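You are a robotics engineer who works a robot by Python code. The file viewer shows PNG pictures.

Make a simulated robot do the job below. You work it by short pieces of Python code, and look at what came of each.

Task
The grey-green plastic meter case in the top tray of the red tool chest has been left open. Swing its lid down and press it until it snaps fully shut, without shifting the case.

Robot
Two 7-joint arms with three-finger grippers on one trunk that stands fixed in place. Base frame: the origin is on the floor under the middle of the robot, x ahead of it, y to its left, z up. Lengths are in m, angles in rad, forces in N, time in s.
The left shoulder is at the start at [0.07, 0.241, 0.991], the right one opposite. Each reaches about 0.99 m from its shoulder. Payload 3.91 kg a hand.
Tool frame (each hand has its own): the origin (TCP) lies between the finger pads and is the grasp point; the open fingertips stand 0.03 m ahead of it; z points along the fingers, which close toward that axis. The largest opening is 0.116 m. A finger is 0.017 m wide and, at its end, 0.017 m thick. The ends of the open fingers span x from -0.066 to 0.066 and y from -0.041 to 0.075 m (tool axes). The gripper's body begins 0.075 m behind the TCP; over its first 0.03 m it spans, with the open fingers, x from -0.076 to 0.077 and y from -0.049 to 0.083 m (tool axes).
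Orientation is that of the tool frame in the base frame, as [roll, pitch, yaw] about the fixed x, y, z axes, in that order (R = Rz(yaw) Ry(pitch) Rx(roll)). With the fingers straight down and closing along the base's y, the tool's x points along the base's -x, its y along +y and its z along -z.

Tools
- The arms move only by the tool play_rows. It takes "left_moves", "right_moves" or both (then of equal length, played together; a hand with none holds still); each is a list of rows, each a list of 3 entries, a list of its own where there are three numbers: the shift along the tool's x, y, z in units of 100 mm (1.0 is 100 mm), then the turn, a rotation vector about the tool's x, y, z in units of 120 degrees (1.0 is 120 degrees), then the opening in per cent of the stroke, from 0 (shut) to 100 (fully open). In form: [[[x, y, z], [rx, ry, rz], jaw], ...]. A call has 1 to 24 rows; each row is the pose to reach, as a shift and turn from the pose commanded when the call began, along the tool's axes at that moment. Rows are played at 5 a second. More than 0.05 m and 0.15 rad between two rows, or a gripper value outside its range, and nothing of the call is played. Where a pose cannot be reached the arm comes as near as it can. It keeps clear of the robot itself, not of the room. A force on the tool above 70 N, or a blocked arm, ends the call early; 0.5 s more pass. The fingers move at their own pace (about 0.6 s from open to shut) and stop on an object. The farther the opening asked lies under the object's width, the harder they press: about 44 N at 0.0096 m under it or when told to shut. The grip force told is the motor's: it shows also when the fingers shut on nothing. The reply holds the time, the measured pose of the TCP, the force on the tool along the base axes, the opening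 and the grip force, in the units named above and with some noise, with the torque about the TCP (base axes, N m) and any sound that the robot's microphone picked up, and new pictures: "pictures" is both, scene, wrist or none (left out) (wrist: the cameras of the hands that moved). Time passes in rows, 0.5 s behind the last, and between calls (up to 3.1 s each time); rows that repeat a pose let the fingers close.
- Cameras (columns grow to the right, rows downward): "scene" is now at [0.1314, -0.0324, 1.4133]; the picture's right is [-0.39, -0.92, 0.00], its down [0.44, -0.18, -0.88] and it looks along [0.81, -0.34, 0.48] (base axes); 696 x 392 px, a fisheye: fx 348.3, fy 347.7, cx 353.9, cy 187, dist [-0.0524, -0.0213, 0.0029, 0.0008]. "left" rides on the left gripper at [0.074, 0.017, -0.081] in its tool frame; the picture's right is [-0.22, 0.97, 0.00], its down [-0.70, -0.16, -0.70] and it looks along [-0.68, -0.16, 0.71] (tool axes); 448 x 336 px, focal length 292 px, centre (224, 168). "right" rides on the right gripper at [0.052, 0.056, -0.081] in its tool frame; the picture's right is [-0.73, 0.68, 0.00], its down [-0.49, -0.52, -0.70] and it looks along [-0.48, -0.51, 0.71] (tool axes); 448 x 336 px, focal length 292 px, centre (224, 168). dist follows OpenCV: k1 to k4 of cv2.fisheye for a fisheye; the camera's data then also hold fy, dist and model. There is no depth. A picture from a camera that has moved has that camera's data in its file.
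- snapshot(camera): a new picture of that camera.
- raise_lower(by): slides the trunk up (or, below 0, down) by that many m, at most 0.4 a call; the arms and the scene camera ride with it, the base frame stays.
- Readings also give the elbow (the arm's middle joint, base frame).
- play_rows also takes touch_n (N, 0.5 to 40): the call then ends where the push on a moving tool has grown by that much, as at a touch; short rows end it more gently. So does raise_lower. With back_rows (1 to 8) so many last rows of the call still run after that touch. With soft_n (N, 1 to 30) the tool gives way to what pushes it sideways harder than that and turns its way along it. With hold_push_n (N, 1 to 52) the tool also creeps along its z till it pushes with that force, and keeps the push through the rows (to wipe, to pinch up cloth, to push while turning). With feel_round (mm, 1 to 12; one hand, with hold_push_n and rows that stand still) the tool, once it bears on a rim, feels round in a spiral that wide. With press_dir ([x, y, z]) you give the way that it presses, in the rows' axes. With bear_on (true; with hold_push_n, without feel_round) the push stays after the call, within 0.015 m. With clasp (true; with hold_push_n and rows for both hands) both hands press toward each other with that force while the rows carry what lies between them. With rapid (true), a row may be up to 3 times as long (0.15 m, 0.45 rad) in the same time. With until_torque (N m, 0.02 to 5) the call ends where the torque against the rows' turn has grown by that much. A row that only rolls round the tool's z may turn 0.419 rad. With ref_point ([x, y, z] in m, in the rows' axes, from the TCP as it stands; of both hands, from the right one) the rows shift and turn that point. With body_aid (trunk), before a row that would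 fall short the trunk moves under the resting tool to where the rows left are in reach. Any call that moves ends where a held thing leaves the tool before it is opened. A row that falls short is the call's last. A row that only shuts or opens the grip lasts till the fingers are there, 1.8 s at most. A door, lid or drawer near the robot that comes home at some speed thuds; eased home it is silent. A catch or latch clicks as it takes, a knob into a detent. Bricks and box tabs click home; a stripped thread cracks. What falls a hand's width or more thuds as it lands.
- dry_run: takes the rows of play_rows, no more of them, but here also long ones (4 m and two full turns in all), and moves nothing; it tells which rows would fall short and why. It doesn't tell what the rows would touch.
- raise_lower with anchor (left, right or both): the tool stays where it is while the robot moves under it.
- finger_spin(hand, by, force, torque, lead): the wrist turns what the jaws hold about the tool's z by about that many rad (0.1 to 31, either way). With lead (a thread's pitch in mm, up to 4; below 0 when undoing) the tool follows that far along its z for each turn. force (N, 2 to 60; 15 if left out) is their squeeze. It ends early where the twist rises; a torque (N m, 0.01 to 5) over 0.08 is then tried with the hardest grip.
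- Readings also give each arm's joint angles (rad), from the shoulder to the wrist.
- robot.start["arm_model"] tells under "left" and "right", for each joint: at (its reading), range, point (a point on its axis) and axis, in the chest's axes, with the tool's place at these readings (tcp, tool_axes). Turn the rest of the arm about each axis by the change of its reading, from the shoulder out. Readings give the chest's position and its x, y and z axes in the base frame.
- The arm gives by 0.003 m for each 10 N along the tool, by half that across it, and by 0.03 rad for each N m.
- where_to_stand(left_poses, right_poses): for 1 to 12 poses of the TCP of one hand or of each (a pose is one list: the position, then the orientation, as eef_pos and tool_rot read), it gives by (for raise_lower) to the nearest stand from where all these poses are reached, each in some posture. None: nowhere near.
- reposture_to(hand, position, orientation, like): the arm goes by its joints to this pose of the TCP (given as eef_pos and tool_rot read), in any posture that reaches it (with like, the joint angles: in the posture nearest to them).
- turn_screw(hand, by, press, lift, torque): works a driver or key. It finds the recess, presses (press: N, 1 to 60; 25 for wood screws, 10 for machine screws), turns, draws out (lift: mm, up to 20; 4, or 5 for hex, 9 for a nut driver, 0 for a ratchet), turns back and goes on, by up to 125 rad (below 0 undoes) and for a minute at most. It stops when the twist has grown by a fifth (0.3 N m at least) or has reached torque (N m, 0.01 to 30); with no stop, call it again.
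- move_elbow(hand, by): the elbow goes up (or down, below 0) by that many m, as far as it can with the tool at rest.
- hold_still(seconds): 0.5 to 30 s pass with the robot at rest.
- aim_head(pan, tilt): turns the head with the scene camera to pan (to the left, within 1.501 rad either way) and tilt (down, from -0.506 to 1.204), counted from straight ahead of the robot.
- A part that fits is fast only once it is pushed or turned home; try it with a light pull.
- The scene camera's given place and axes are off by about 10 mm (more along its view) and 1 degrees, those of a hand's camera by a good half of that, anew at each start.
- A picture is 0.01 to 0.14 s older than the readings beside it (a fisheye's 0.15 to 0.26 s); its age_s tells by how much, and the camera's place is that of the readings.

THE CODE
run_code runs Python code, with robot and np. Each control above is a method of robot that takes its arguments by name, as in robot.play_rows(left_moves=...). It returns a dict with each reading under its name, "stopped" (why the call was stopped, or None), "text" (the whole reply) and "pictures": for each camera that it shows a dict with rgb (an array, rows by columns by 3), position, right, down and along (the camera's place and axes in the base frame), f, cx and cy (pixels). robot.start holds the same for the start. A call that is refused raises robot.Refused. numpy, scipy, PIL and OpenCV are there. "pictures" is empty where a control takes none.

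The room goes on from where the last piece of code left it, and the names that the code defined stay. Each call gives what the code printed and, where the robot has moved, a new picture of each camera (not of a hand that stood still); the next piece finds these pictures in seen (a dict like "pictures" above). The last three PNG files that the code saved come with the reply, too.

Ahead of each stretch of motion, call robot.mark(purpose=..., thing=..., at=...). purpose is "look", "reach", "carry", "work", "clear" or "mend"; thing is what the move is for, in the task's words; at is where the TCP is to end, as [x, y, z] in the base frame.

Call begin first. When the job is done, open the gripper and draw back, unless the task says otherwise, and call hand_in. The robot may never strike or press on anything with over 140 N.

Request:
begin()

```text
The code runs in /workdir/runs/start0.
time_s: 0.0
left_eef_pos: [0.6148, 0.2398, 1.281]
left_tool_rot: [3.141, 0.002, -3.141]
left_force: [-0.1, -0.4, 0.5]
left_torque: [0.0, 0.02, -0.01]
left_width: 0.1158
left_gripper_force: 0.1
left_joint angles: [2.623, 0.068, 0.223, 0.574, 1.096, -2.852, 1.36]
left_elbow: [0.2831, 0.2605, 1.2968]
right_eef_pos: [0.4863, -0.2412, 1.2808]
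right_tool_rot: [-3.141, -0.001, -3.141]
right_force: [0.0, 0.9, -0.3]
right_torque: [-0.01, 0.03, -0.02]
right_width: 0.1161
right_gripper_force: 0.0
right_joint angles: [2.826, 0.529, 0.939, 1.22, 1.192, 2.862, 2.421]
right_elbow: [0.1896, -0.4048, 1.3035]
trunk travel left (down, up): [-0.528, 0.312]
chest position: [0.0037, -0.0012, 0.991]
chest axes: [[1.0, 0.0, -0.0036], [0.0, 1.0, 0.0004], [0.0036, -0.0004, 1.0]]
head pan, tilt: [-0.396, -0.499]
at 0 s; pictures: scene, right, left
```

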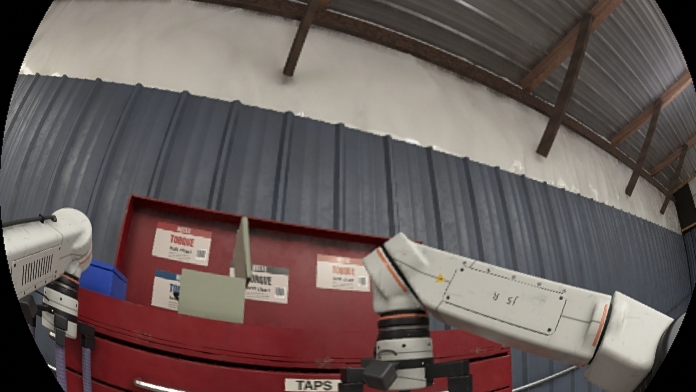

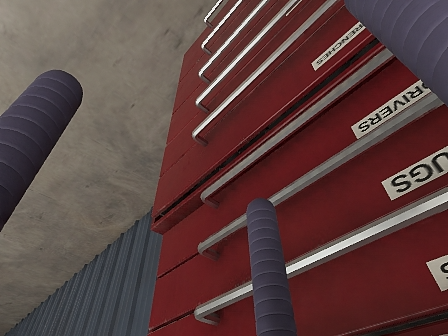

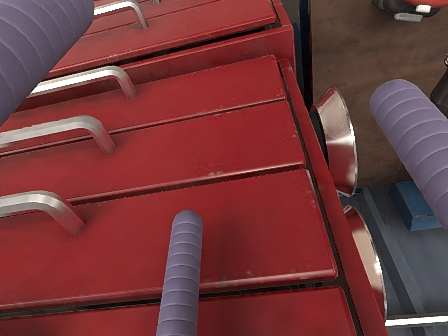

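```python
import numpy as np, cv2, json
from PIL import Image
s=robot.start
print(s.keys())
for k,v in s.items():
    if k not in ('pictures','text'):
        print(k, v)
for k,p in s['pictures'].items():
    print(k,{kk:(vv if kk!='rgb' else vv.shape) for kk,vv in p.items()})
im=Image.fromarray(s['pictures']['scene']['rgb'])
im.crop((60,170,400,392)).resize((1360,888),Image.LANCZOS).save('a.png')
```

```text
dict_keys(['stopped', 'text', 'time_s', 'left_eef_pos', 'left_tool_rot', 'left_force', 'left_torque', 'left_width', 'left_gripper_force', 'left_joint angles', 'left_elbow', 'right_eef_pos', 'right_tool_rot', 'right_force', 'right_torque', 'right_width', 'right_gripper_force', 'right_joint angles', 'right_elbow', 'trunk travel left (down, up)', 'chest position', 'chest axes', 'head pan, tilt', 'pictures', 'arm_model'])
stopped None
time_s 0.0
left_eef_pos [0.6148, 0.2398, 1.281]
left_tool_rot [3.141, 0.002, -3.141]
left_force [-0.1, -0.4, 0.5]
left_torque [0.0, 0.02, -0.01]
left_width 0.1158
left_gripper_force 0.1
left_joint angles [2.623, 0.068, 0.223, 0.574, 1.096, -2.852, 1.36]
left_elbow [0.2831, 0.2605, 1.2968]
right_eef_pos [0.4863, -0.2412, 1.2808]
right_tool_rot [-3.141, -0.001, -3.141]
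right_force [0.0, 0.9, -0.3]
right_torque [-0.01, 0.03, -0.02]
right_width 0.1161
right_gripper_force 0.0
right_joint angles [2.826, 0.529, 0.939, 1.22, 1.192, 2.862, 2.421]
right_elbow [0.1896, -0.4048, 1.3035]
trunk travel left (down, up) [-0.528, 0.312]
chest position [0.0037, -0.0012, 0.991]
chest axes [[1.0, 0.0, -0.0036], [0.0, 1.0, 0.0004], [0.0036, -0.0004, 1.0]]
head pan, tilt [-0.396, -0.499]
arm_model {'left': {'at': [2.62323, 0.06737, 0.2234, 0.57386, 1.09642, -2.85257, 1.35944], 'range': [[-1.15192, 2.96706], [-0.40143, 2.56563], [-2.56563, 2.56563], [0.03491, 2.51327], [-2.86234, 2.86234], [-2.86234, 2.86234], [-3.00197, 3.00197]], 'point': [[0.0664, 0.1655, 0.0005], [0.0664, 0.2414, 0.0005], [0.121, 0.2489, 0.0969], [0.2761, 0.2592, 0.3067], [0.3709, 0.2586, 0.3942], [0.6035, 0.2418, 0.5203], [0.6039, 0.2418, 0.4653]], 'axis': [[0.0, -1.0, 0.0004], [-0.8704, 0.0002, 0.4924], [-0.4913, -0.0676, -0.8684], [0.1606, 0.9729, -0.1666], [-0.8773, 0.0634, -0.4757], [-0.8507, -0.1817, 0.4933], [-0.0081, 0.0, 1.0]], 'slides': [False, False, False, False, False, False, False], 'tcp': [0.6053, 0.2417, 0.2953], 'tool_axes': [[-1.0, 0.0, -0.0081], [0.0, 1.0, 0.0], [0.0081, 0.0, -1.0]]}, 'right': {'at': [2.82551, 0.52936, 0.93864, 1.22051, 1.19136, 2.86217, 2.42112], 'range': [[-1.15192, 2.96706], [-0.40143, 2.56563], [-2.56563, 2.56563], [0.03491, 2.51327], [-2.86234, 2.86234], [-2.86234, 2.86234], [-3.00197, 3.00197]], 'point': [[0.0664, -0.1647, 0.0007], [0.0664, -0.2406, 0.0007], [0.0959, -0.2966, 0.0919], [0.187, -0.4047, 0.3115], [0.2794, -0.3679, 0.3935], [0.4747, -0.2404, 0.5195], [0.4751, -0.2404, 0.4645]], 'axis': [[0.0, -1.0, 0.0004], [0.9516, -0.0001, -0.3075], [0.2654, -0.5047, 0.8215], [-0.6759, 0.5102, 0.5318], [0.7368, 0.4809, 0.4752], [0.5747, 0.6504, -0.4968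], [0.0065, -0.0005, -1.0]], 'slides': [False, False, False, False, False, False, False], 'tcp': [0.4762, -0.2405, 0.2945], 'tool_axes': [[-1.0, 0.0002, -0.0065], [0.0002, 1.0, -0.0005], [0.0065, -0.0005, -1.0]]}}
scene {'position': array([ 0.1314, -0.0324,  1.4133]), 'right': array([-0.3858, -0.9226,  0.001 ]), 'down': array([ 0.4392, -0.1846, -0.8792]), 'along': array([ 0.8113, -0.3388,  0.4764]), 'f': 348.3, 'cx': 353.9, 'cy': 187.0, 'fy': 347.7, 'dist': array([-0.0524, -0.0213,  0.0029,  0.0008]), 'model': 'fisheye', 'age_s': 0.224, 'rgb': (392, 696, 3)}
right {'position': array([ 0.4337, -0.1858,  1.3628]), 'right': array([0.7308, 0.6826, 0.0008]), 'down': array([ 0.4875, -0.5228,  0.6992]), 'along': array([ 0.4778, -0.5107, -0.7149]), 'f': 292.1, 'cx': 224.0, 'cy': 168.0, 'age_s': 0.037, 'rgb': (336, 448, 3)}
left {'position': array([0.5392, 0.2572, 1.3618]), 'right': array([2.231e-01, 9.748e-01, 6.000e-04]), 'down': array([ 0.6957, -0.1597,  0.7003]), 'along': array([ 0.6828, -0.1558, -0.7138]), 'f': 292.1, 'cx': 224.0, 'cy': 168.0, 'age_s': 0.04, 'rgb': (336, 448, 3)}
at 0 s; pictures: a.png
```

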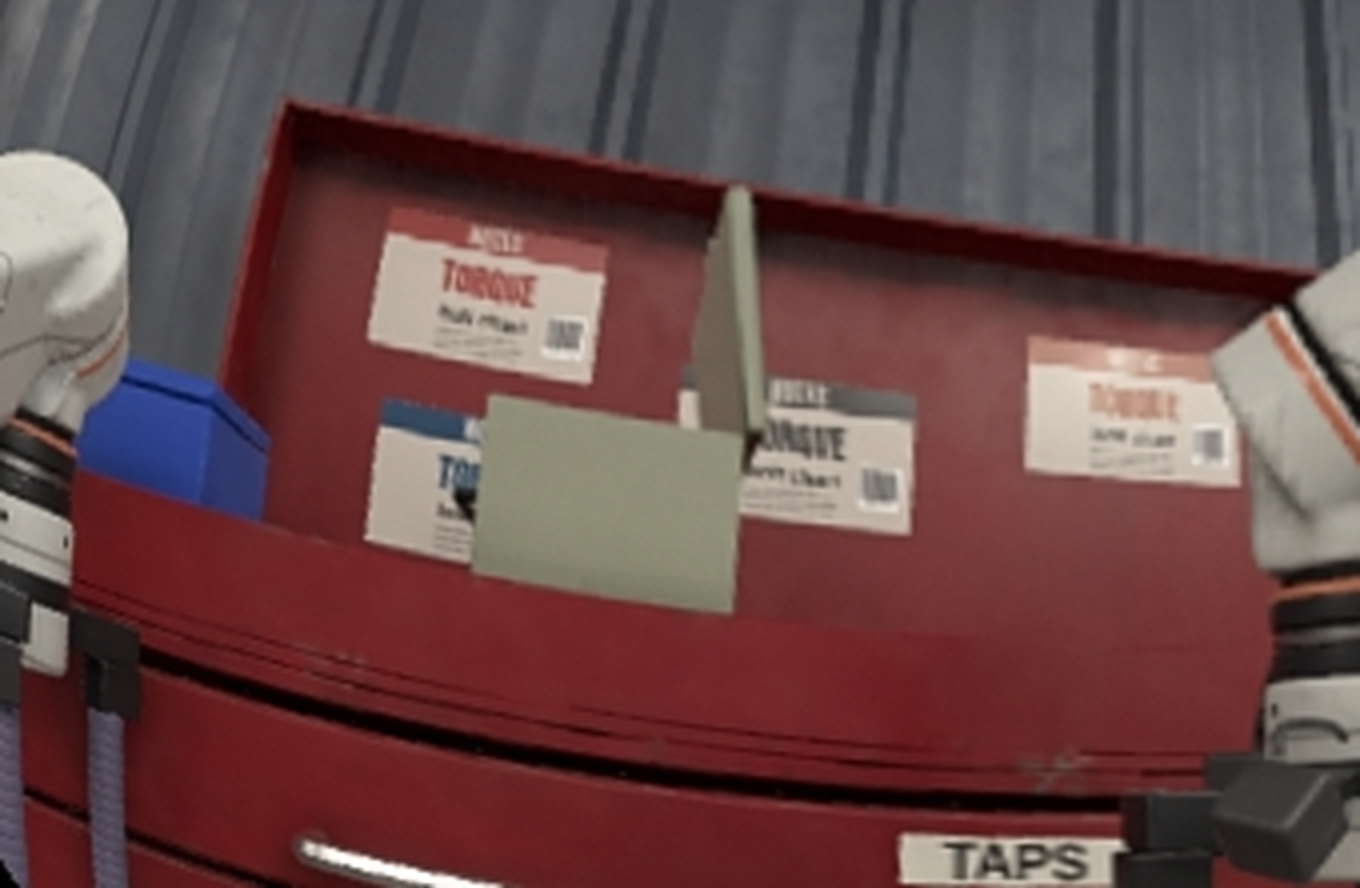

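```python
from scipy.spatial.transform import Rotation as Rot
def ray(p,u,v):
    if p.get('model')=='fisheye':
        K=np.array([[p['f'],0,p['cx']],[0,p['fy'],p['cy']],[0,0,1.]])
        x,y=cv2.fisheye.undistortPoints(np.array([[[u,v]]],float),K,np.array(p['dist'],float))[0,0]
    else:
        x,y=(u-p['cx'])/p['f'],(v-p['cy'])/p['f']
    d=x*np.array(p['right'])+y*np.array(p['down'])+np.array(p['along'])
    return np.array(p['position']),d/np.linalg.norm(d)
def proj(p,X):
    X=np.atleast_2d(X)-p['position']
    c=np.stack([X@p['right'],X@p['down'],X@p['along']],1)
    if p.get('model')=='fisheye':
        r=np.hypot(c[:,0],c[:,1]); th=np.arctan2(r,c[:,2]); k=p['dist']
        td=th*(1+k[0]*th**2+k[1]*th**4+k[2]*th**6+k[3]*th**8)
        return np.stack([p['cx']+p['f']*td*c[:,0]/r,p['cy']+p['fy']*td*c[:,1]/r],1)
    return np.stack([p['cx']+p['f']*c[:,0]/c[:,2],p['cy']+p['f']*c[:,1]/c[:,2]],1)
def tri(rs):
    A=np.zeros((3,3));b=np.zeros(3)
    for o,d in rs:
        M=np.eye(3)-np.outer(d,d);A+=M;b+=M@o
    X=np.linalg.solve(A,b)
    return X,[np.linalg.norm(np.cross(X-o,d)) for o,d in rs]
def zoom(p,box,k,name):
    im=Image.fromarray(p['rgb']).crop(box); im.resize((im.width*k,im.height*k),Image.BICUBIC).save(name)
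np.set_printoptions(precision=4,suppress=True)
P0=s['pictures']
print('handle left end',tri([ray(P0['scene'],137,383),ray(P0['left'],48,200)]))
print('TAPS right end',tri([ray(P0['scene'],339,380),ray(P0['right'],437,291)]))
# directions of drawer edges
def hdir(p,a,b):
    n=np.cross(ray(p,*a)[1],ray(p,*b)[1]); d=np.cross(n,[0,0,1]); return d/np.linalg.norm(d)
print(hdir(P0['left'],(0,310),(335,277)),hdir(P0['left'],(80,205),(305,168)),hdir(P0['right'],(200,313),(447,198)),hdir(P0['right'],(203,248),(447,101)))
zoom(P0['left'],(0,0,448,336),2,'l.png');zoom(P0['right'],(0,0,448,336),2,'r.png');zoom(P0['scene'],(0,0,696,392),2,'s.png')
```

```text
handle left end (array([0.6533, 0.1101, 1.2914]), [np.float64(0.0423341978345953), np.float64(0.04233419783459542)])
TAPS right end (array([ 0.4328, -0.1655,  1.3781]), [np.float64(0.023601321587531383), np.float64(0.02360132158753151)])
[ 0.0008 -1.      0.    ] [ 0.011  -0.9999  0.    ] [ 0.0474 -0.9989  0.    ] [ 0.0075 -1.      0.    ]
at 0 s; pictures: l.png, r.png, s.png
```

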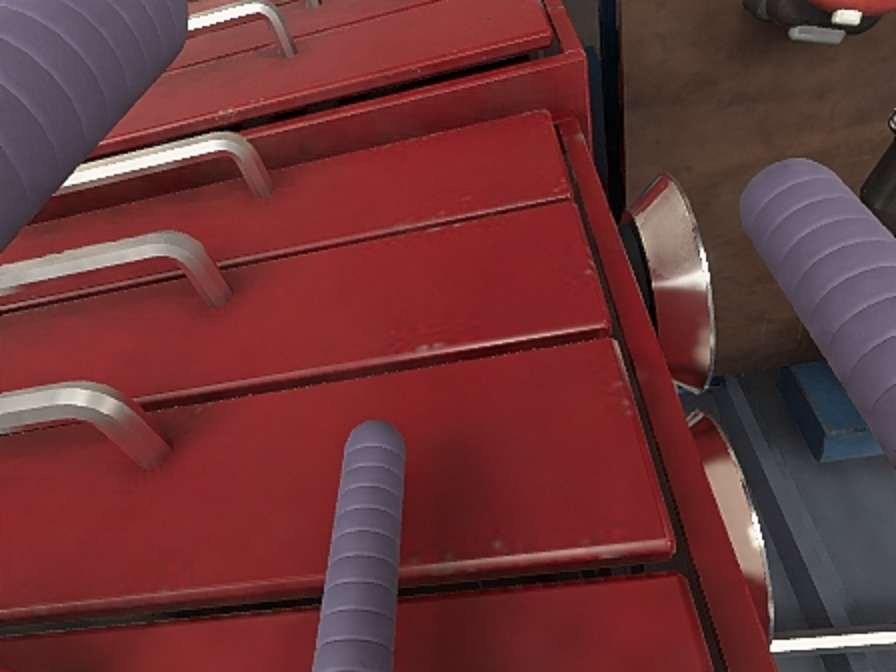

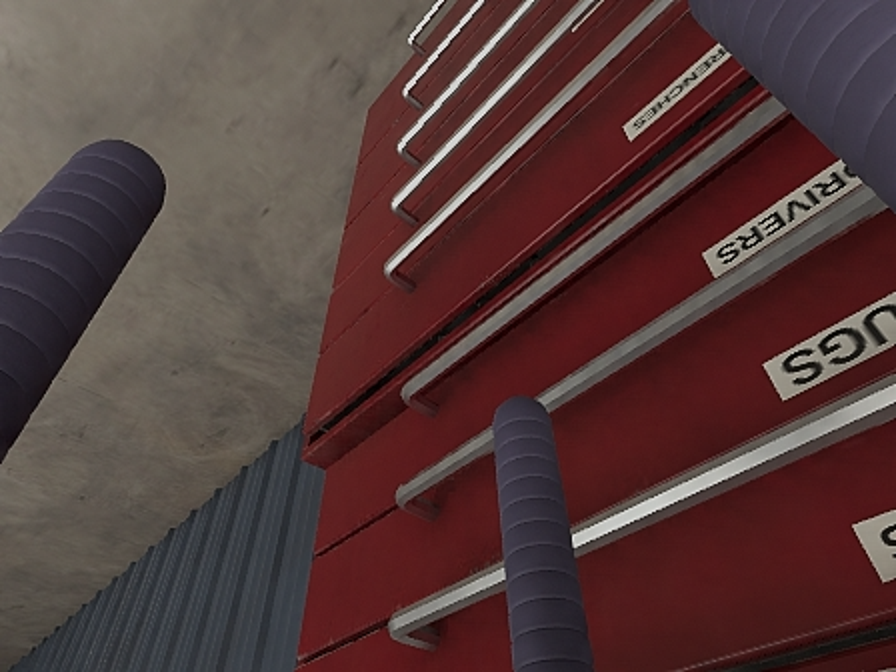

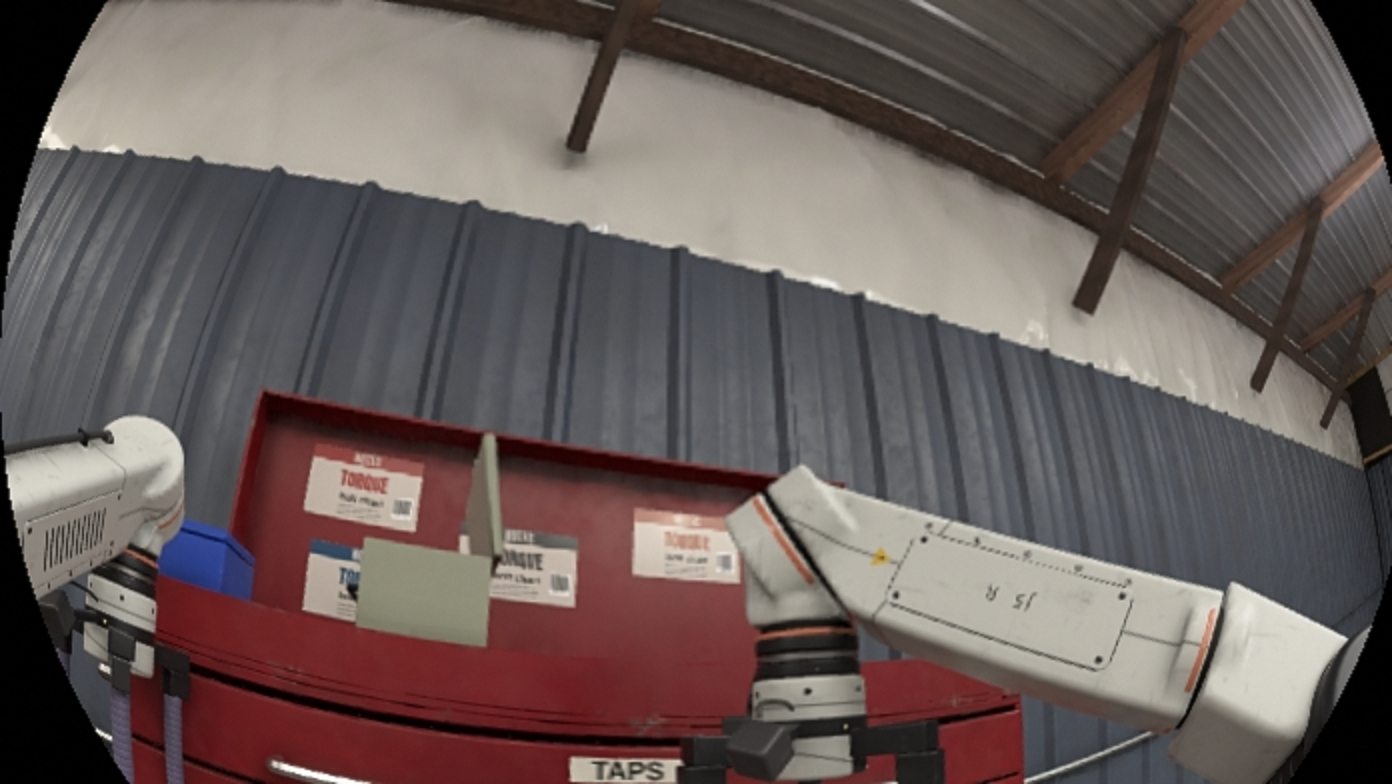

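```python
def tri2(rs):
    A=np.zeros((2,2));b=np.zeros(2)
    for o,d in rs:
        d=d[:2]/np.linalg.norm(d[:2]);M=np.eye(2)-np.outer(d,d);A+=M;b+=M@o[:2]
    X=np.linalg.solve(A,b)
    return X,[o[2]+d[2]*np.linalg.norm(X-o[:2])/np.linalg.norm(d[:2]) for o,d in rs]
print('handle left end',tri2([ray(P0['scene'],136,383),ray(P0['left'],55,200)]))
print('chest left edge',tri2([ray(P0['scene'],66,360),ray(P0['left'],345,200)]))
print('chest right edge',tri2([ray(P0['scene'],511,370),ray(P0['right'],153,300)]))
print('TAPS',tri2([ray(P0['scene'],340,385),ray(P0['right'],430,275)]))
def onx(p,u,v,x):
    o,d=ray(p,u,v);return o+d*(x-o[0])/d[0]
def onz(p,u,v,z):
    o,d=ray(p,u,v);return o+d*(z-o[2])/d[2]
for uv in [(178,314),(243,323),(182,269),(245,278),(244,216)]:
    print(uv,onx(P0['scene'],*uv,0.71),onx(P0['scene'],*uv,0.76))
```

```text
handle left end (array([0.6784, 0.0943]), [np.float64(1.3237520219817758), np.float64(1.2209798234249867)])
chest left edge (array([0.9622, 0.3717]), [np.float64(1.268667183391292), np.float64(1.0454186966776637)])
chest right edge (array([ 0.7197, -0.6874]), [np.float64(1.3440570112279158), np.float64(1.1434957147286062)])
TAPS (array([ 0.6521, -0.227 ]), [np.float64(1.366020722937883), np.float64(1.2773952317959218)])
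(178, 314) [0.71   0.0315 1.4568] [0.76   0.037  1.4606]
(243, 323) [ 0.71   -0.079   1.4604] [ 0.76   -0.0831  1.4645]
(182, 269) [0.71   0.0333 1.5343] [0.76   0.039  1.5448]
(245, 278) [ 0.71   -0.0768  1.5383] [ 0.76   -0.0807  1.5491]
(244, 216) [ 0.71   -0.0626  1.65  ] [ 0.76   -0.0653  1.6705]
at 0 s; pictures: none, as the robot has not moved
```

```python
def xz(p,u,v):
    o,d=ray(p,u,v);return o[[0,2]],d[2]/d[0]
for n,l in dict(left=[(0,313),(150,297),(335,283),(100,199),(305,168),(120,129),(285,100),(150,82),(275,55)],right=[(440,320),(400,333),(150,332),(190,314),(159,276),(195,254)],scene=[(67,369),(100,386),(100,339),(200,361),(300,372),(480,357)]).items():
    for uv in l:
        o,m=xz(P0[n],*uv);print(n,uv,round(m,4),[round(o[1]+m*(x-o[0]),4) for x in (0.68,0.70,0.72,0.74,0.76)])
```

```text
left (0, 313) -0.4278 [np.float64(1.3016), np.float64(1.293), np.float64(1.2845), np.float64(1.2759), np.float64(1.2673)]
left (150, 297) -0.4335 [np.float64(1.3008), np.float64(1.2921), np.float64(1.2834), np.float64(1.2748), np.float64(1.2661)]
left (335, 283) -0.4204 [np.float64(1.3026), np.float64(1.2942), np.float64(1.2858), np.float64(1.2774), np.float64(1.269)]
left (100, 199) -0.9665 [np.float64(1.2257), np.float64(1.2064), np.float64(1.1871), np.float64(1.1677), np.float64(1.1484)]
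left (305, 168) -0.9583 [np.float64(1.2269), np.float64(1.2077), np.float64(1.1885), np.float64(1.1694), np.float64(1.1502)]
left (120, 129) -1.5819 [np.float64(1.1391), np.float64(1.1074), np.float64(1.0758), np.float64(1.0442), np.float64(1.0125)]
left (285, 100) -1.545 [np.float64(1.1443), np.float64(1.1134), np.float64(1.0825), np.float64(1.0516), np.float64(1.0207)]
left (150, 82) -2.1832 [np.float64(1.0544), np.float64(1.0107), np.float64(0.9671), np.float64(0.9234), np.float64(0.8797)]
left (275, 55) -2.1754 [np.float64(1.0555), np.float64(1.012), np.float64(0.9685), np.float64(0.925), np.float64(0.8815)]
right (440, 320) -0.2755 [np.float64(1.2949), np.float64(1.2894), np.float64(1.2839), np.float64(1.2784), np.float64(1.2729)]
right (400, 333) -0.2677 [np.float64(1.2969), np.float64(1.2915), np.float64(1.2862), np.float64(1.2808), np.float64(1.2755)]
right (150, 332) -0.5695 [np.float64(1.2225), np.float64(1.2111), np.float64(1.1998), np.float64(1.1884), np.float64(1.177)]
right (190, 314) -0.5743 [np.float64(1.2213), np.float64(1.2099), np.float64(1.1984), np.float64(1.1869), np.float64(1.1754)]
right (159, 276) -0.9216 [np.float64(1.1358), np.float64(1.1174), np.float64(1.099), np.float64(1.0805), np.float64(1.0621)]
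right (195, 254) -0.9277 [np.float64(1.1343), np.float64(1.1157), np.float64(1.0972), np.float64(1.0786), np.float64(1.0601)]
scene (67, 369) -0.2035 [np.float64(1.3016), np.float64(1.2976), np.float64(1.2935), np.float64(1.2894), np.float64(1.2854)]
scene (100, 386) -0.2136 [np.float64(1.2961), np.float64(1.2919), np.float64(1.2876), np.float64(1.2833), np.float64(1.2791)]
scene (100, 339) -0.0617 [np.float64(1.3795), np.float64(1.3782), np.float64(1.377), np.float64(1.3758), np.float64(1.3745)]
scene (200, 361) -0.0507 [np.float64(1.3855), np.float64(1.3845), np.float64(1.3834), np.float64(1.3824), np.float64(1.3814)]
scene (300, 372) -0.0511 [np.float64(1.3853), np.float64(1.3842), np.float64(1.3832), np.float64(1.3822), np.float64(1.3812)]
scene (480, 357) -0.0341 [np.float64(1.3946), np.float64(1.3939), np.float64(1.3932), np.float64(1.3925), np.float64(1.3918)]
at 0 s; pictures: none, as the robot has not moved
```

```python
robot.mark(purpose="look",thing="meter case",at=[0.4863,-0.2412,1.2808])
r=robot.aim_head(pan=0.0,tilt=0.15)
S_low=r['pictures']['scene']
print({k:v for k,v in S_low.items() if k!='rgb'})
zoom(S_low,(240,0,480,160),5,'low.png')
robot.mark(purpose="clear",thing="red tool chest front",at=[0.565,0.24,1.281])
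r=robot.play_rows(left_moves=[[[0.12,0,0],[0,0,0],100],[[0.36,0,0],[0,0,0],100],[[0.5,0,0],[0,0,0],100]])
print(r['stopped'],r['left_eef_pos'],r['left_force'])
robot.mark(purpose="reach",thing="meter case lid",at=[0.486,-0.241,1.58])
r=robot.raise_lower(by=0.30)
print(r['text'])
```

```text
{'position': array([ 0.1643, -0.0005,  1.3483]), 'right': array([ 0.0007, -1.    , -0.0004]), 'down': array([-0.1533,  0.0003, -0.9882]), 'along': array([ 0.9882,  0.0007, -0.1533]), 'f': 348.3, 'cx': 353.9, 'cy': 187.0, 'fy': 347.7, 'dist': array([-0.0524, -0.0213,  0.0029,  0.0008]), 'model': 'fisheye', 'age_s': 0.219}
None [0.5613, 0.2418, 1.2825] [0.2, -0.4, -0.5]
time_s: 7.2
left_eef_pos: [0.5636, 0.2419, 1.5815]
left_tool_rot: [3.139, 0.0, -3.141]
left_force: [0.7, 0.3, -0.2]
left_torque: [-0.03, 0.02, -0.02]
left_width: 0.1158
left_gripper_force: 0.0
left_joint angles: [2.843, 0.119, 0.232, 0.916, 0.824, -2.543, 1.134]
left_elbow: [0.2076, 0.2774, 1.6339]
right_eef_pos: [0.4863, -0.2412, 1.58]
right_tool_rot: [-3.141, -0.002, -3.141]
right_force: [0.3, -0.3, 0.0]
right_torque: [0.0, 0.01, 0.0]
right_width: 0.1161
right_gripper_force: 0.0
right_joint angles: [2.824, 0.532, 0.942, 1.227, 1.194, 2.859, 2.429]
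right_elbow: [0.1924, -0.4052, 1.6022]
trunk travel left (down, up): [-0.828, 0.012]
chest position: [0.0051, -0.0009, 1.2909]
chest axes: [[1.0, 0.0, -0.0035], [0.0, 1.0, 0.0004], [0.0035, -0.0004, 1.0]]
head pan, tilt: [0.0, 0.15]
at 7 s; pictures: scene, right, left, low.png
```

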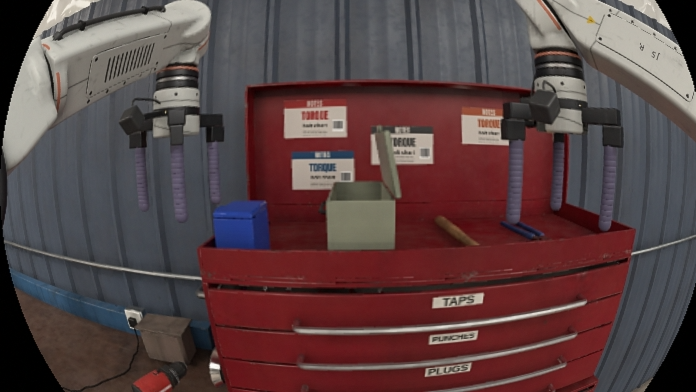

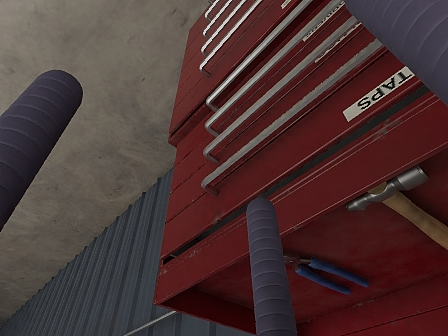

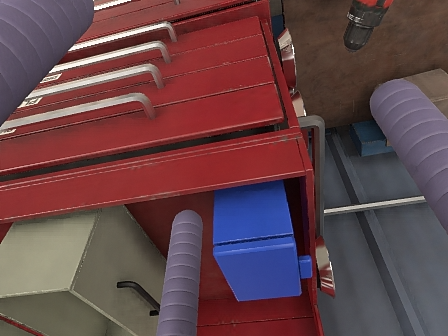

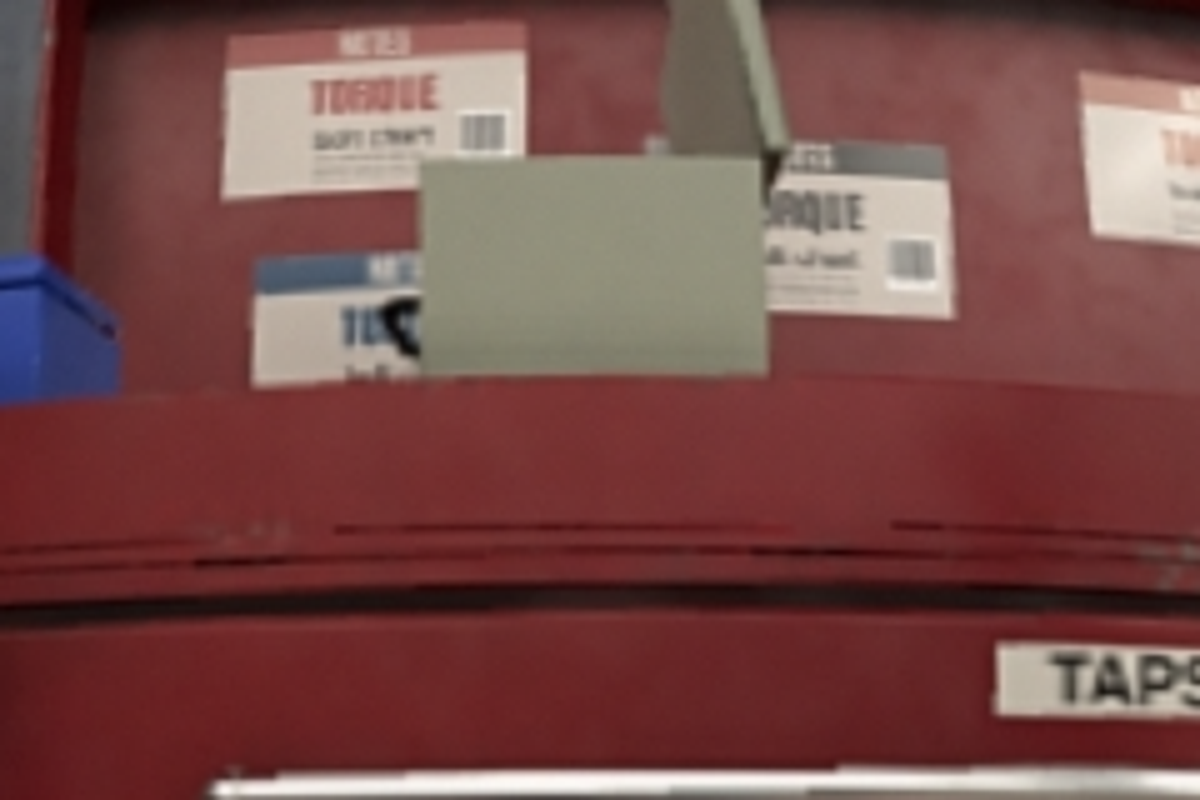

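```python
def snap(cam,n=6):
    ps=[]
    for i in range(n):
        r=robot.snapshot(camera=cam); ps.append(r['pictures'][cam])
    p=dict(ps[-1]); p['rgb']=np.mean([q['rgb'].astype(float) for q in ps],0).round().astype(np.uint8)
    return p
S_hi=snap('scene');L_hi=snap('left');R_hi=snap('right',2)
for p in (S_hi,L_hi): print({k:v for k,v in p.items() if k!='rgb'})
zoom(S_hi,(300,115,430,265),7,'hi.png')
zoom(L_hi,(0,186,200,336),6,'lhi.png')
```

```text
{'position': array([ 0.1652, -0.0006,  1.6485]), 'right': array([ 0.0007, -1.    , -0.0004]), 'down': array([-0.1533,  0.0003, -0.9882]), 'along': array([ 0.9882,  0.0008, -0.1533]), 'f': 348.3, 'cx': 353.9, 'cy': 187.0, 'fy': 347.7, 'dist': array([-0.0524, -0.0213,  0.0029,  0.0008]), 'model': 'fisheye', 'age_s': 0.237}
{'position': array([0.4881, 0.2593, 1.6622]), 'right': array([0.2231, 0.9748, 0.0017]), 'down': array([ 0.6957, -0.1604,  0.7002]), 'along': array([ 0.6828, -0.1551, -0.7139]), 'f': 292.1, 'cx': 224.0, 'cy': 168.0, 'age_s': 0.02}
at 7 s; pictures: hi.png, lhi.png
```

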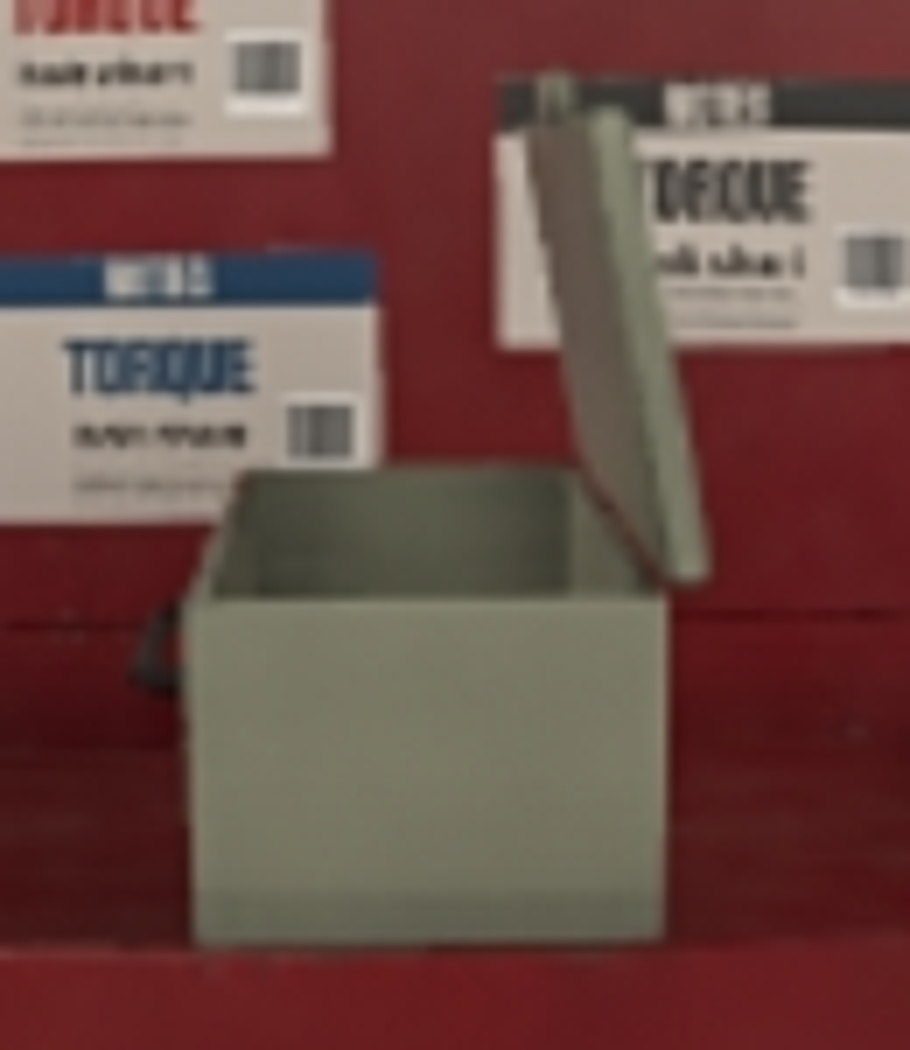

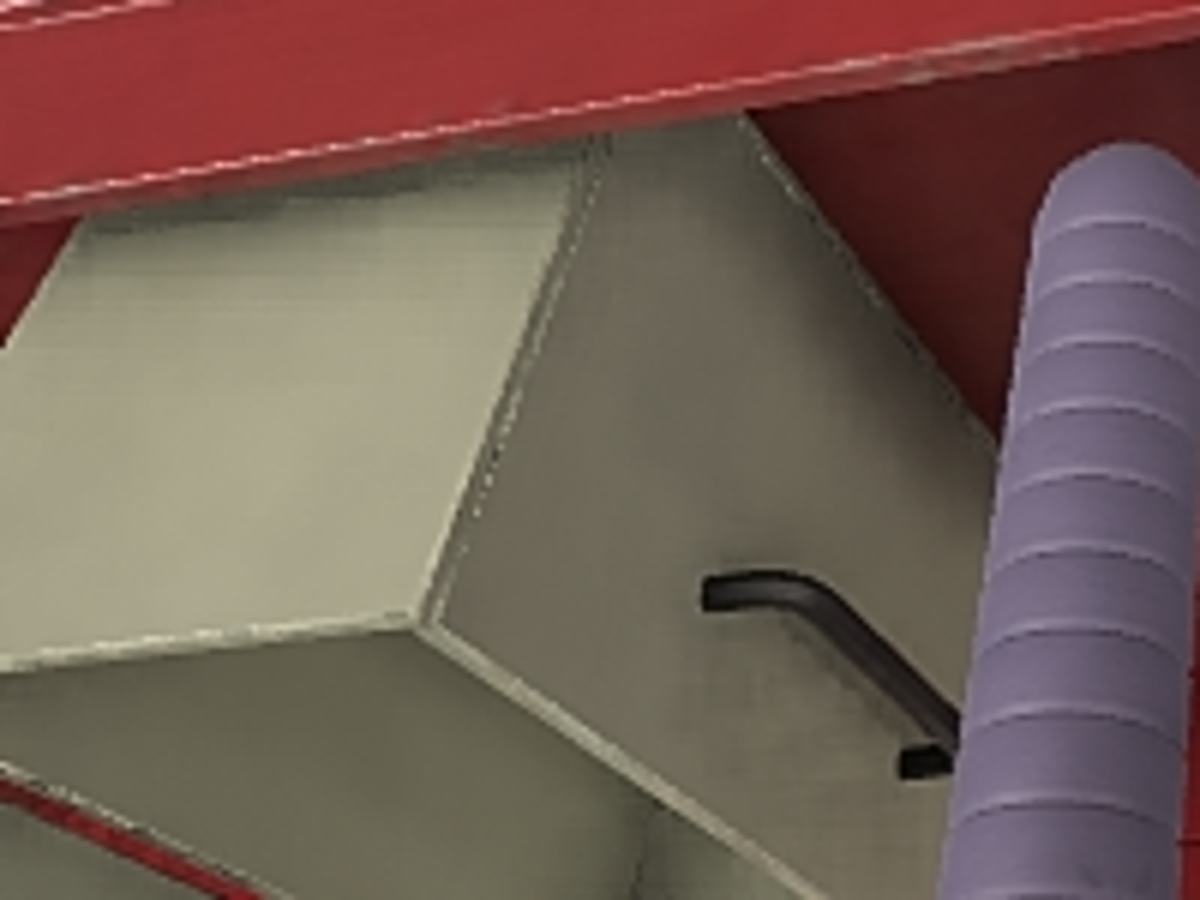

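```python
FL=tri([ray(S_hi,326.9,200.4),ray(S_low,324.2,32)]);print('FL',FL)
print('FL3',tri([ray(S_hi,326.9,200.4),ray(S_low,324.2,32),ray(L_hi,70.8,289.3)]))
print('FL hi+left',tri([ray(S_hi,326.9,200.4),ray(L_hi,70.8,289.3)]))
FR=tri([ray(S_hi,395.4,199.9),ray(S_low,392.4,31.2)]);print('FR',FR)
z=FL[0][2];x=FR[0][0]
print('BL',onz(S_hi,334.7,182.1,z),'BR',onz(S_hi,382.9,181.7,FR[0][2]))
print('lid top front',onx(S_hi,386.7,130.3,x),tri([ray(S_hi,386.7,130.3),ray(P0['scene'],60+738/4,170+186/4)]))
print('lid top front outer/inner',onx(S_hi,300+628/7,115+112/7,x),onx(S_hi,300+588/7,115+115/7,x))
print('lid bottom outer/inner',onx(S_hi,300+711/7,115+575/7,x),onx(S_hi,300+668/7,115+583/7,x))
print('left rim dir',hdir(L_hi,(440/6,186+622/6),(830/6,186+898/6)),'front rim dir',hdir(L_hi,(0,186+658/6),(415/6,186+612/6)),'bottom',hdir(L_hi,(745/6,186+112/6),(1000/6,186+440/6)))
print('scene dirs',hdir(S_hi,(326.9,200.4),(334.7,182.1)),hdir(S_hi,(395.4,199.9),(382.9,181.7)))
print('FL from left on z',onz(L_hi,70.8,289.3,z), onx(L_hi,70.8,289.3,FL[0][0]))
def ony(p,u,v,y):
    o,d=ray(p,u,v);return o+d*(y-o[1])/d[1]
y=onx(L_hi,70.8,289.3,FL[0][0])[1]
print('handle',ony(L_hi,705/6,186+595/6,y),ony(L_hi,902/6,186+763/6,y),'bottom',ony(L_hi,745/6,186+112/6,y))
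print('tray rim', tri([ray(S_hi,200,248),ray(L_hi,312,172)]), tri([ray(S_hi,636,229),ray(R_hi,155,304)]))
```

```text
FL (array([0.7619, 0.0496, 1.5321]), [np.float64(0.002469031577438671), np.float64(0.002469031577438656)])
FL3 (array([0.7437, 0.046 , 1.533 ]), [np.float64(0.002707005464849242), np.float64(0.007688405085416216), np.float64(0.005785445532505571)])
FL hi+left (array([0.7381, 0.045 , 1.5375]), [np.float64(0.0006750947148944324), np.float64(0.0006750947148950361)])
FR (array([ 0.7593, -0.0702,  1.5335]), [np.float64(0.0023717539133219705), np.float64(0.0023717539133219574)])
BL [0.9925 0.0462 1.5321] BR [ 0.9893 -0.0694  1.5335]
lid top front [ 0.7593 -0.0561  1.6544] (array([ 0.7252, -0.0587,  1.6546]), [np.float64(0.0057893502016903384), np.float64(0.0057893502016902985)])
lid top front outer/inner [ 0.7593 -0.0613  1.6533] [ 0.7593 -0.0515  1.6524]
lid bottom outer/inner [ 0.7593 -0.0834  1.5384] [ 0.7593 -0.0726  1.5364]
left rim dir [-1.     -0.0056  0.    ] front rim dir [ 0.0046 -1.      0.    ] bottom [-0.9999 -0.0172  0.    ]
scene dirs [-1.      0.0043  0.    ] [-0.9999 -0.0138  0.    ]
FL from left on z [0.7503 0.0344 1.5321] [0.7619 0.0245 1.5264]
handle [0.8478 0.0245 1.4851] [0.9631 0.0245 1.4832] bottom [0.8086 0.0245 1.3728]
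tray rim (array([0.7369, 0.2976, 1.4387]), [np.float64(0.007690933790821176), np.float64(0.007690933790821035)]) (array([ 0.6929, -0.632 ,  1.4715]), [np.float64(0.0005225767035326452), np.float64(0.00052257670353249)])
at 7 s; pictures: none, as the robot has not moved
```

```python
st=robot.snapshot(camera='scene')
def pose(r,h): return np.array(r[h+'_eef_pos']),Rot.from_euler('xyz',r[h+'_tool_rot'])
def tips(p,R,w):
    rr=w/2+0.0085
    return np.array([p+R.apply([rr*np.cos(a),rr*np.sin(a),0.0215]) for a in np.radians([90,210,330])])
def overlay(p,pts,box,k,name,lines=()):
    im=np.array(Image.fromarray(p['rgb']).crop(box).resize(((box[2]-box[0])*k,(box[3]-box[1])*k),Image.BICUBIC))
    f=lambda X:((proj(p,X)-box[:2])*k).round().astype(int)
    if len(pts):
        for q in f(pts): cv2.circle(im,tuple(int(a) for a in q),3,(0,255,0),-1)
    for a,b in lines:
        cv2.polylines(im,[f(np.linspace(a,b,12)).reshape(-1,1,2).astype(np.int32)],False,(255,255,0),1)
    Image.fromarray(im).save(name)
TL=tips(*pose(st,'left'),0.116);TR=tips(*pose(st,'right'),0.116)
print(TL,proj(S_hi,TL));print(TR,proj(S_hi,TR))
overlay(S_hi,TL,(120,170,240,240),8,'o1.png');overlay(S_hi,TR,(490,170,630,245),8,'o2.png')
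overlay(L_hi,TL,(0,0,448,336),3,'o3.png');print(proj(L_hi,TL),proj(R_hi,TR))
```

```text
Traceback (most recent call last):
  File "code8", line 15, in <module>
    TL=tips(*pose(st,'left'),0.116);TR=tips(*pose(st,'right'),0.116)
             ~~~~^^^^^^^^^^^
  File "code8", line 3, in pose
    def pose(r,h): return np.array(r[h+'_eef_pos']),Rot.from_euler('xyz',r[h+'_tool_rot'])
                                   ~^^^^^^^^^^^^^^
KeyError: 'left_eef_pos'
at 7 s; pictures: none, as the robot has not moved
```

```python
print(st.keys(), r.keys())
st=r
TL=tips(*pose(st,'left'),0.116);TR=tips(*pose(st,'right'),0.116)
print(TL,proj(S_hi,TL));print(TR,proj(S_hi,TR))
overlay(S_hi,TL,(120,170,240,240),8,'o1.png');overlay(S_hi,TR,(490,170,630,245),8,'o2.png')
overlay(L_hi,TL,(0,0,448,336),3,'o3.png');print(proj(L_hi,TL),proj(R_hi,TR))
```

```text
dict_keys(['stopped', 'text', 'taken', 'pictures']) dict_keys(['stopped', 'text', 'time_s', 'left_eef_pos', 'left_tool_rot', 'left_force', 'left_torque', 'left_width', 'left_gripper_force', 'left_joint angles', 'left_elbow', 'right_eef_pos', 'right_tool_rot', 'right_force', 'right_torque', 'right_width', 'right_gripper_force', 'right_joint angles', 'right_elbow', 'trunk travel left (down, up)', 'chest position', 'chest axes', 'head pan, tilt', 'pictures'])
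[[0.5636 0.3085 1.5602]
 [0.6212 0.2087 1.5599]
 [0.506  0.2087 1.5599]] [[134.0615 205.7012]
 [208.1583 199.3204]
 [170.3613 217.9943]]
[[ 0.4862 -0.1747  1.5585]
 [ 0.5439 -0.2744  1.5584]
 [ 0.4287 -0.2745  1.5586]] [[519.8001 224.7178]
 [562.9904 210.5285]
 [614.9967 232.9551]]
[[385.5877 100.8756]
 [190.3891 217.4804]
 [ 81.1868   7.9324]] [[367.9924  -2.3511]
 [257.8437 213.5095]
 [ 61.0525  93.6993]]
at 7 s; pictures: o1.png, o2.png, o3.png
```

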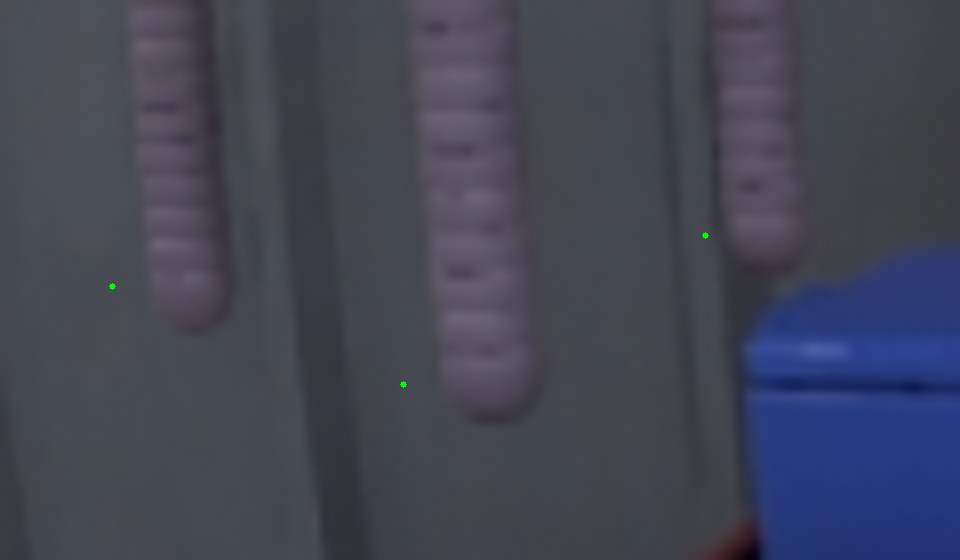

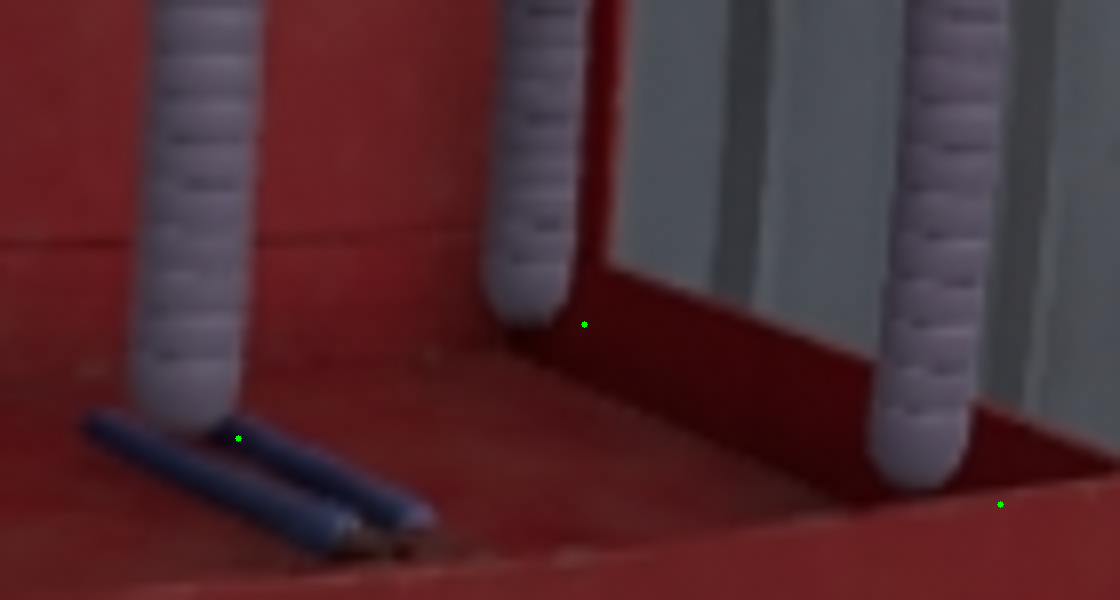

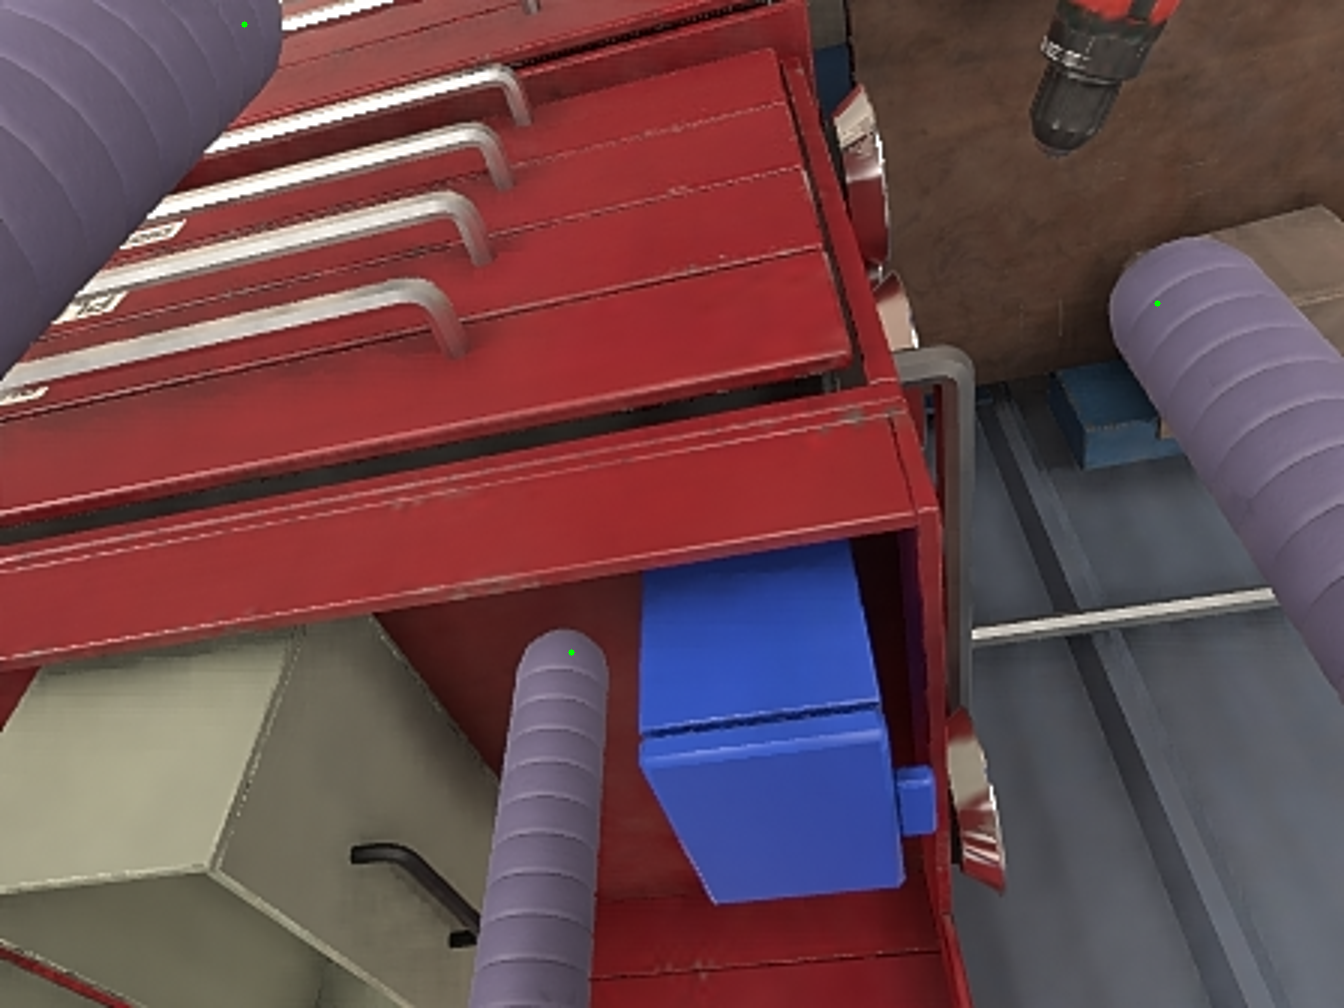

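```python
from scipy.optimize import least_squares
def corr(p,e):
    M=np.stack([p['right'],p['down'],p['along']],1)
    q=dict(p);q['position']=p['position']+M@e[:3];M2=M@Rot.from_rotvec(e[3:]).as_matrix()
    q['right'],q['down'],q['along']=M2.T;return q
def boxpts(b):
    x0,y0,z0,L,W,yaw,th=b  # front hinge-side rim corner
    ex=np.array([np.cos(yaw),np.sin(yaw),0]);ey=np.array([-np.sin(yaw),np.cos(yaw),0]);O=np.array([x0,y0,z0])
    return dict(FR=O,FL=O+W*ey,BR=O+L*ex,BL=O+L*ex+W*ey)
def linedist(p,A,B,uv):
    o,d=ray(p,*uv);n=np.cross(A-o,B-o);return [p['f']*(d@n)/np.linalg.norm(n)]
def res(v):
    eS,eL,eR,b=v[:6],v[6:12],v[12:18],v[18:25];X=v[25:].reshape(-1,3)
    sh,sl,s0=corr(S_hi,eS),corr(S_low,eS),corr(P0['scene'],eS);lh=corr(L_hi,eL);rh=corr(R_hi,eR)
    B=boxpts(b);o=[]
    o+=[(proj(sh,TL)-[(143.9,206.6),(215.6,198.8),(181.5,216.5)]).ravel()/1.2,(proj(sh,TR)-[(513.3,217.8),(555.9,205.5),(604.8,225)]).ravel()/1.2]
    o+=[(proj(lh,TL[:2])-[(395.7,103.5),(187.7,224.3)]).ravel()/2,(proj(rh,TR[1:])-[(260.5,212),(57,95)]).ravel()/2]
    for p,k,uv in [(sh,'FL',(326.9,200.4)),(sh,'FR',(395.4,199.9)),(sh,'BL',(334.7,182.1)),(sh,'BR',(382.9,181.7)),(sl,'FL',(324.2,32)),(sl,'FR',(392.4,31.2)),(lh,'FL',(70.8,289.3)),(s0,'FL',(60+489/4,170+395/4)),(s0,'FR',(60+745/4,170+434/4))]:
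        o.append((proj(p,B[k])[0]-uv)/0.7)
    o+=[linedist(lh,B['FL'],B['BL'],(830/6,186+898/6)),linedist(lh,B['FL'],B['FR'],(0,186+660/6)),linedist(lh,B['FR'],B['BR'],(0,186+775/6)),linedist(lh,B['FR'],B['BR'],(265/6,186+898/6))]
    for p,i,uv in [(sh,0,(199,247.5)),(lh,0,(312,170)),(sh,1,(636,229)),(rh,1,(155,304))]:
        o.append((proj(p,X[i])[0]-uv)/1.5)
    o+=[eS/[.01,.01,.02,.017,.017,.017],eL/[.006,.006,.008,.01,.01,.01],eR/[.006,.006,.008,.01,.01,.01],[b[6]]]
    return np.concatenate(o)
v0=np.r_[np.zeros(18),0.75,-0.07,1.535,0.23,0.118,0,0,0.7,0.29,1.46,0.7,-0.63,1.46]
f=least_squares(res,v0,x_scale=0.01);v=f.x
print(v[:6],v[6:12],v[12:18],'\n',v[18:25],v[25:]);print(f.fun.round(1))
print('sd',np.sqrt(np.diag(np.linalg.inv(f.jac.T@f.jac)))[18:25])
eS,eL,eR,bx=v[:6],v[6:12],v[12:18],v[18:25];B=boxpts(bx);print(B)
sh=corr(S_hi,eS);x=bx[0]
print('lid top outer/inner',onx(sh,300+628/7,115+108/7,x),onx(sh,300+586/7,115+113/7,x))
print('lid bottom outer/inner',onx(sh,300+711/7,115+578/7,x),onx(sh,300+668/7,115+585/7,x))
print('tab',onx(sh,379.3,125,x+bx[3]/2),'back top',onx(sh,375.3,133.3,x+bx[3]))
lh=corr(L_hi,eL);y=B['FL'][1]
print('handle',ony(lh,705/6,186+595/6,y),ony(lh,902/6,186+763/6,y),'bottom',ony(lh,745/6,186+112/6,y))
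```

```text
[-0.0008  0.0047 -0.024   0.0057 -0.0034  0.0132] [ 0.0006 -0.003   0.0075 -0.0035 -0.0011 -0.0003] [-0.0002 -0.0005  0.0024 -0.0031 -0.0011  0.0087] 
 [ 0.7348 -0.0691  1.5352  0.2453  0.1195  0.0029  0.    ] [ 0.712   0.2983  1.4494  0.7245 -0.6924  1.4462]
[ 0.5 -0.4  0.5  0.4  0.1  0.  -0.4  0.3 -0.  -0.3 -0.  -0.2 -0.  -0.1
  0.2 -0.2 -0.6  0.9  0.4 -0.6 -0.4  0.6 -0.3 -0.1 -0.5 -0.1  0.7 -0.5
  0.5 -0.4  0.2 -0.   0.  -0.2  0.3 -0.5 -0.5  1.  -0.4  0.5  0.2  0.2
 -0.7  0.5 -0.3  0.3  0.1 -0.1  0.1 -0.1 -0.1  0.5 -1.2  0.3 -0.2  0.8
  0.1 -0.5  0.9 -0.4 -0.1 -0.  -0.  -0.1  0.3 -0.3 -0.1  0.9  0. ]
sd [0.0022 0.0011 0.0014 0.0123 0.001  0.0079 1.    ]
{'FR': array([ 0.7348, -0.0691,  1.5352]), 'FL': array([0.7345, 0.0504, 1.5352]), 'BR': array([ 0.9801, -0.0684,  1.5352]), 'BL': array([0.9798, 0.0511, 1.5352])}
lid top outer/inner [ 0.7348 -0.0598  1.6558] [ 0.7348 -0.0495  1.6546]
lid bottom outer/inner [ 0.7348 -0.0802  1.539 ] [ 0.7348 -0.0694  1.5374]
tab [ 0.8575 -0.0508  1.6688] back top [ 0.9801 -0.0496  1.6524]
handle [0.8107 0.0504 1.499 ] [0.9129 0.0504 1.4978] bottom [0.776  0.0504 1.3995]
at 7 s; pictures: none, as the robot has not moved
```

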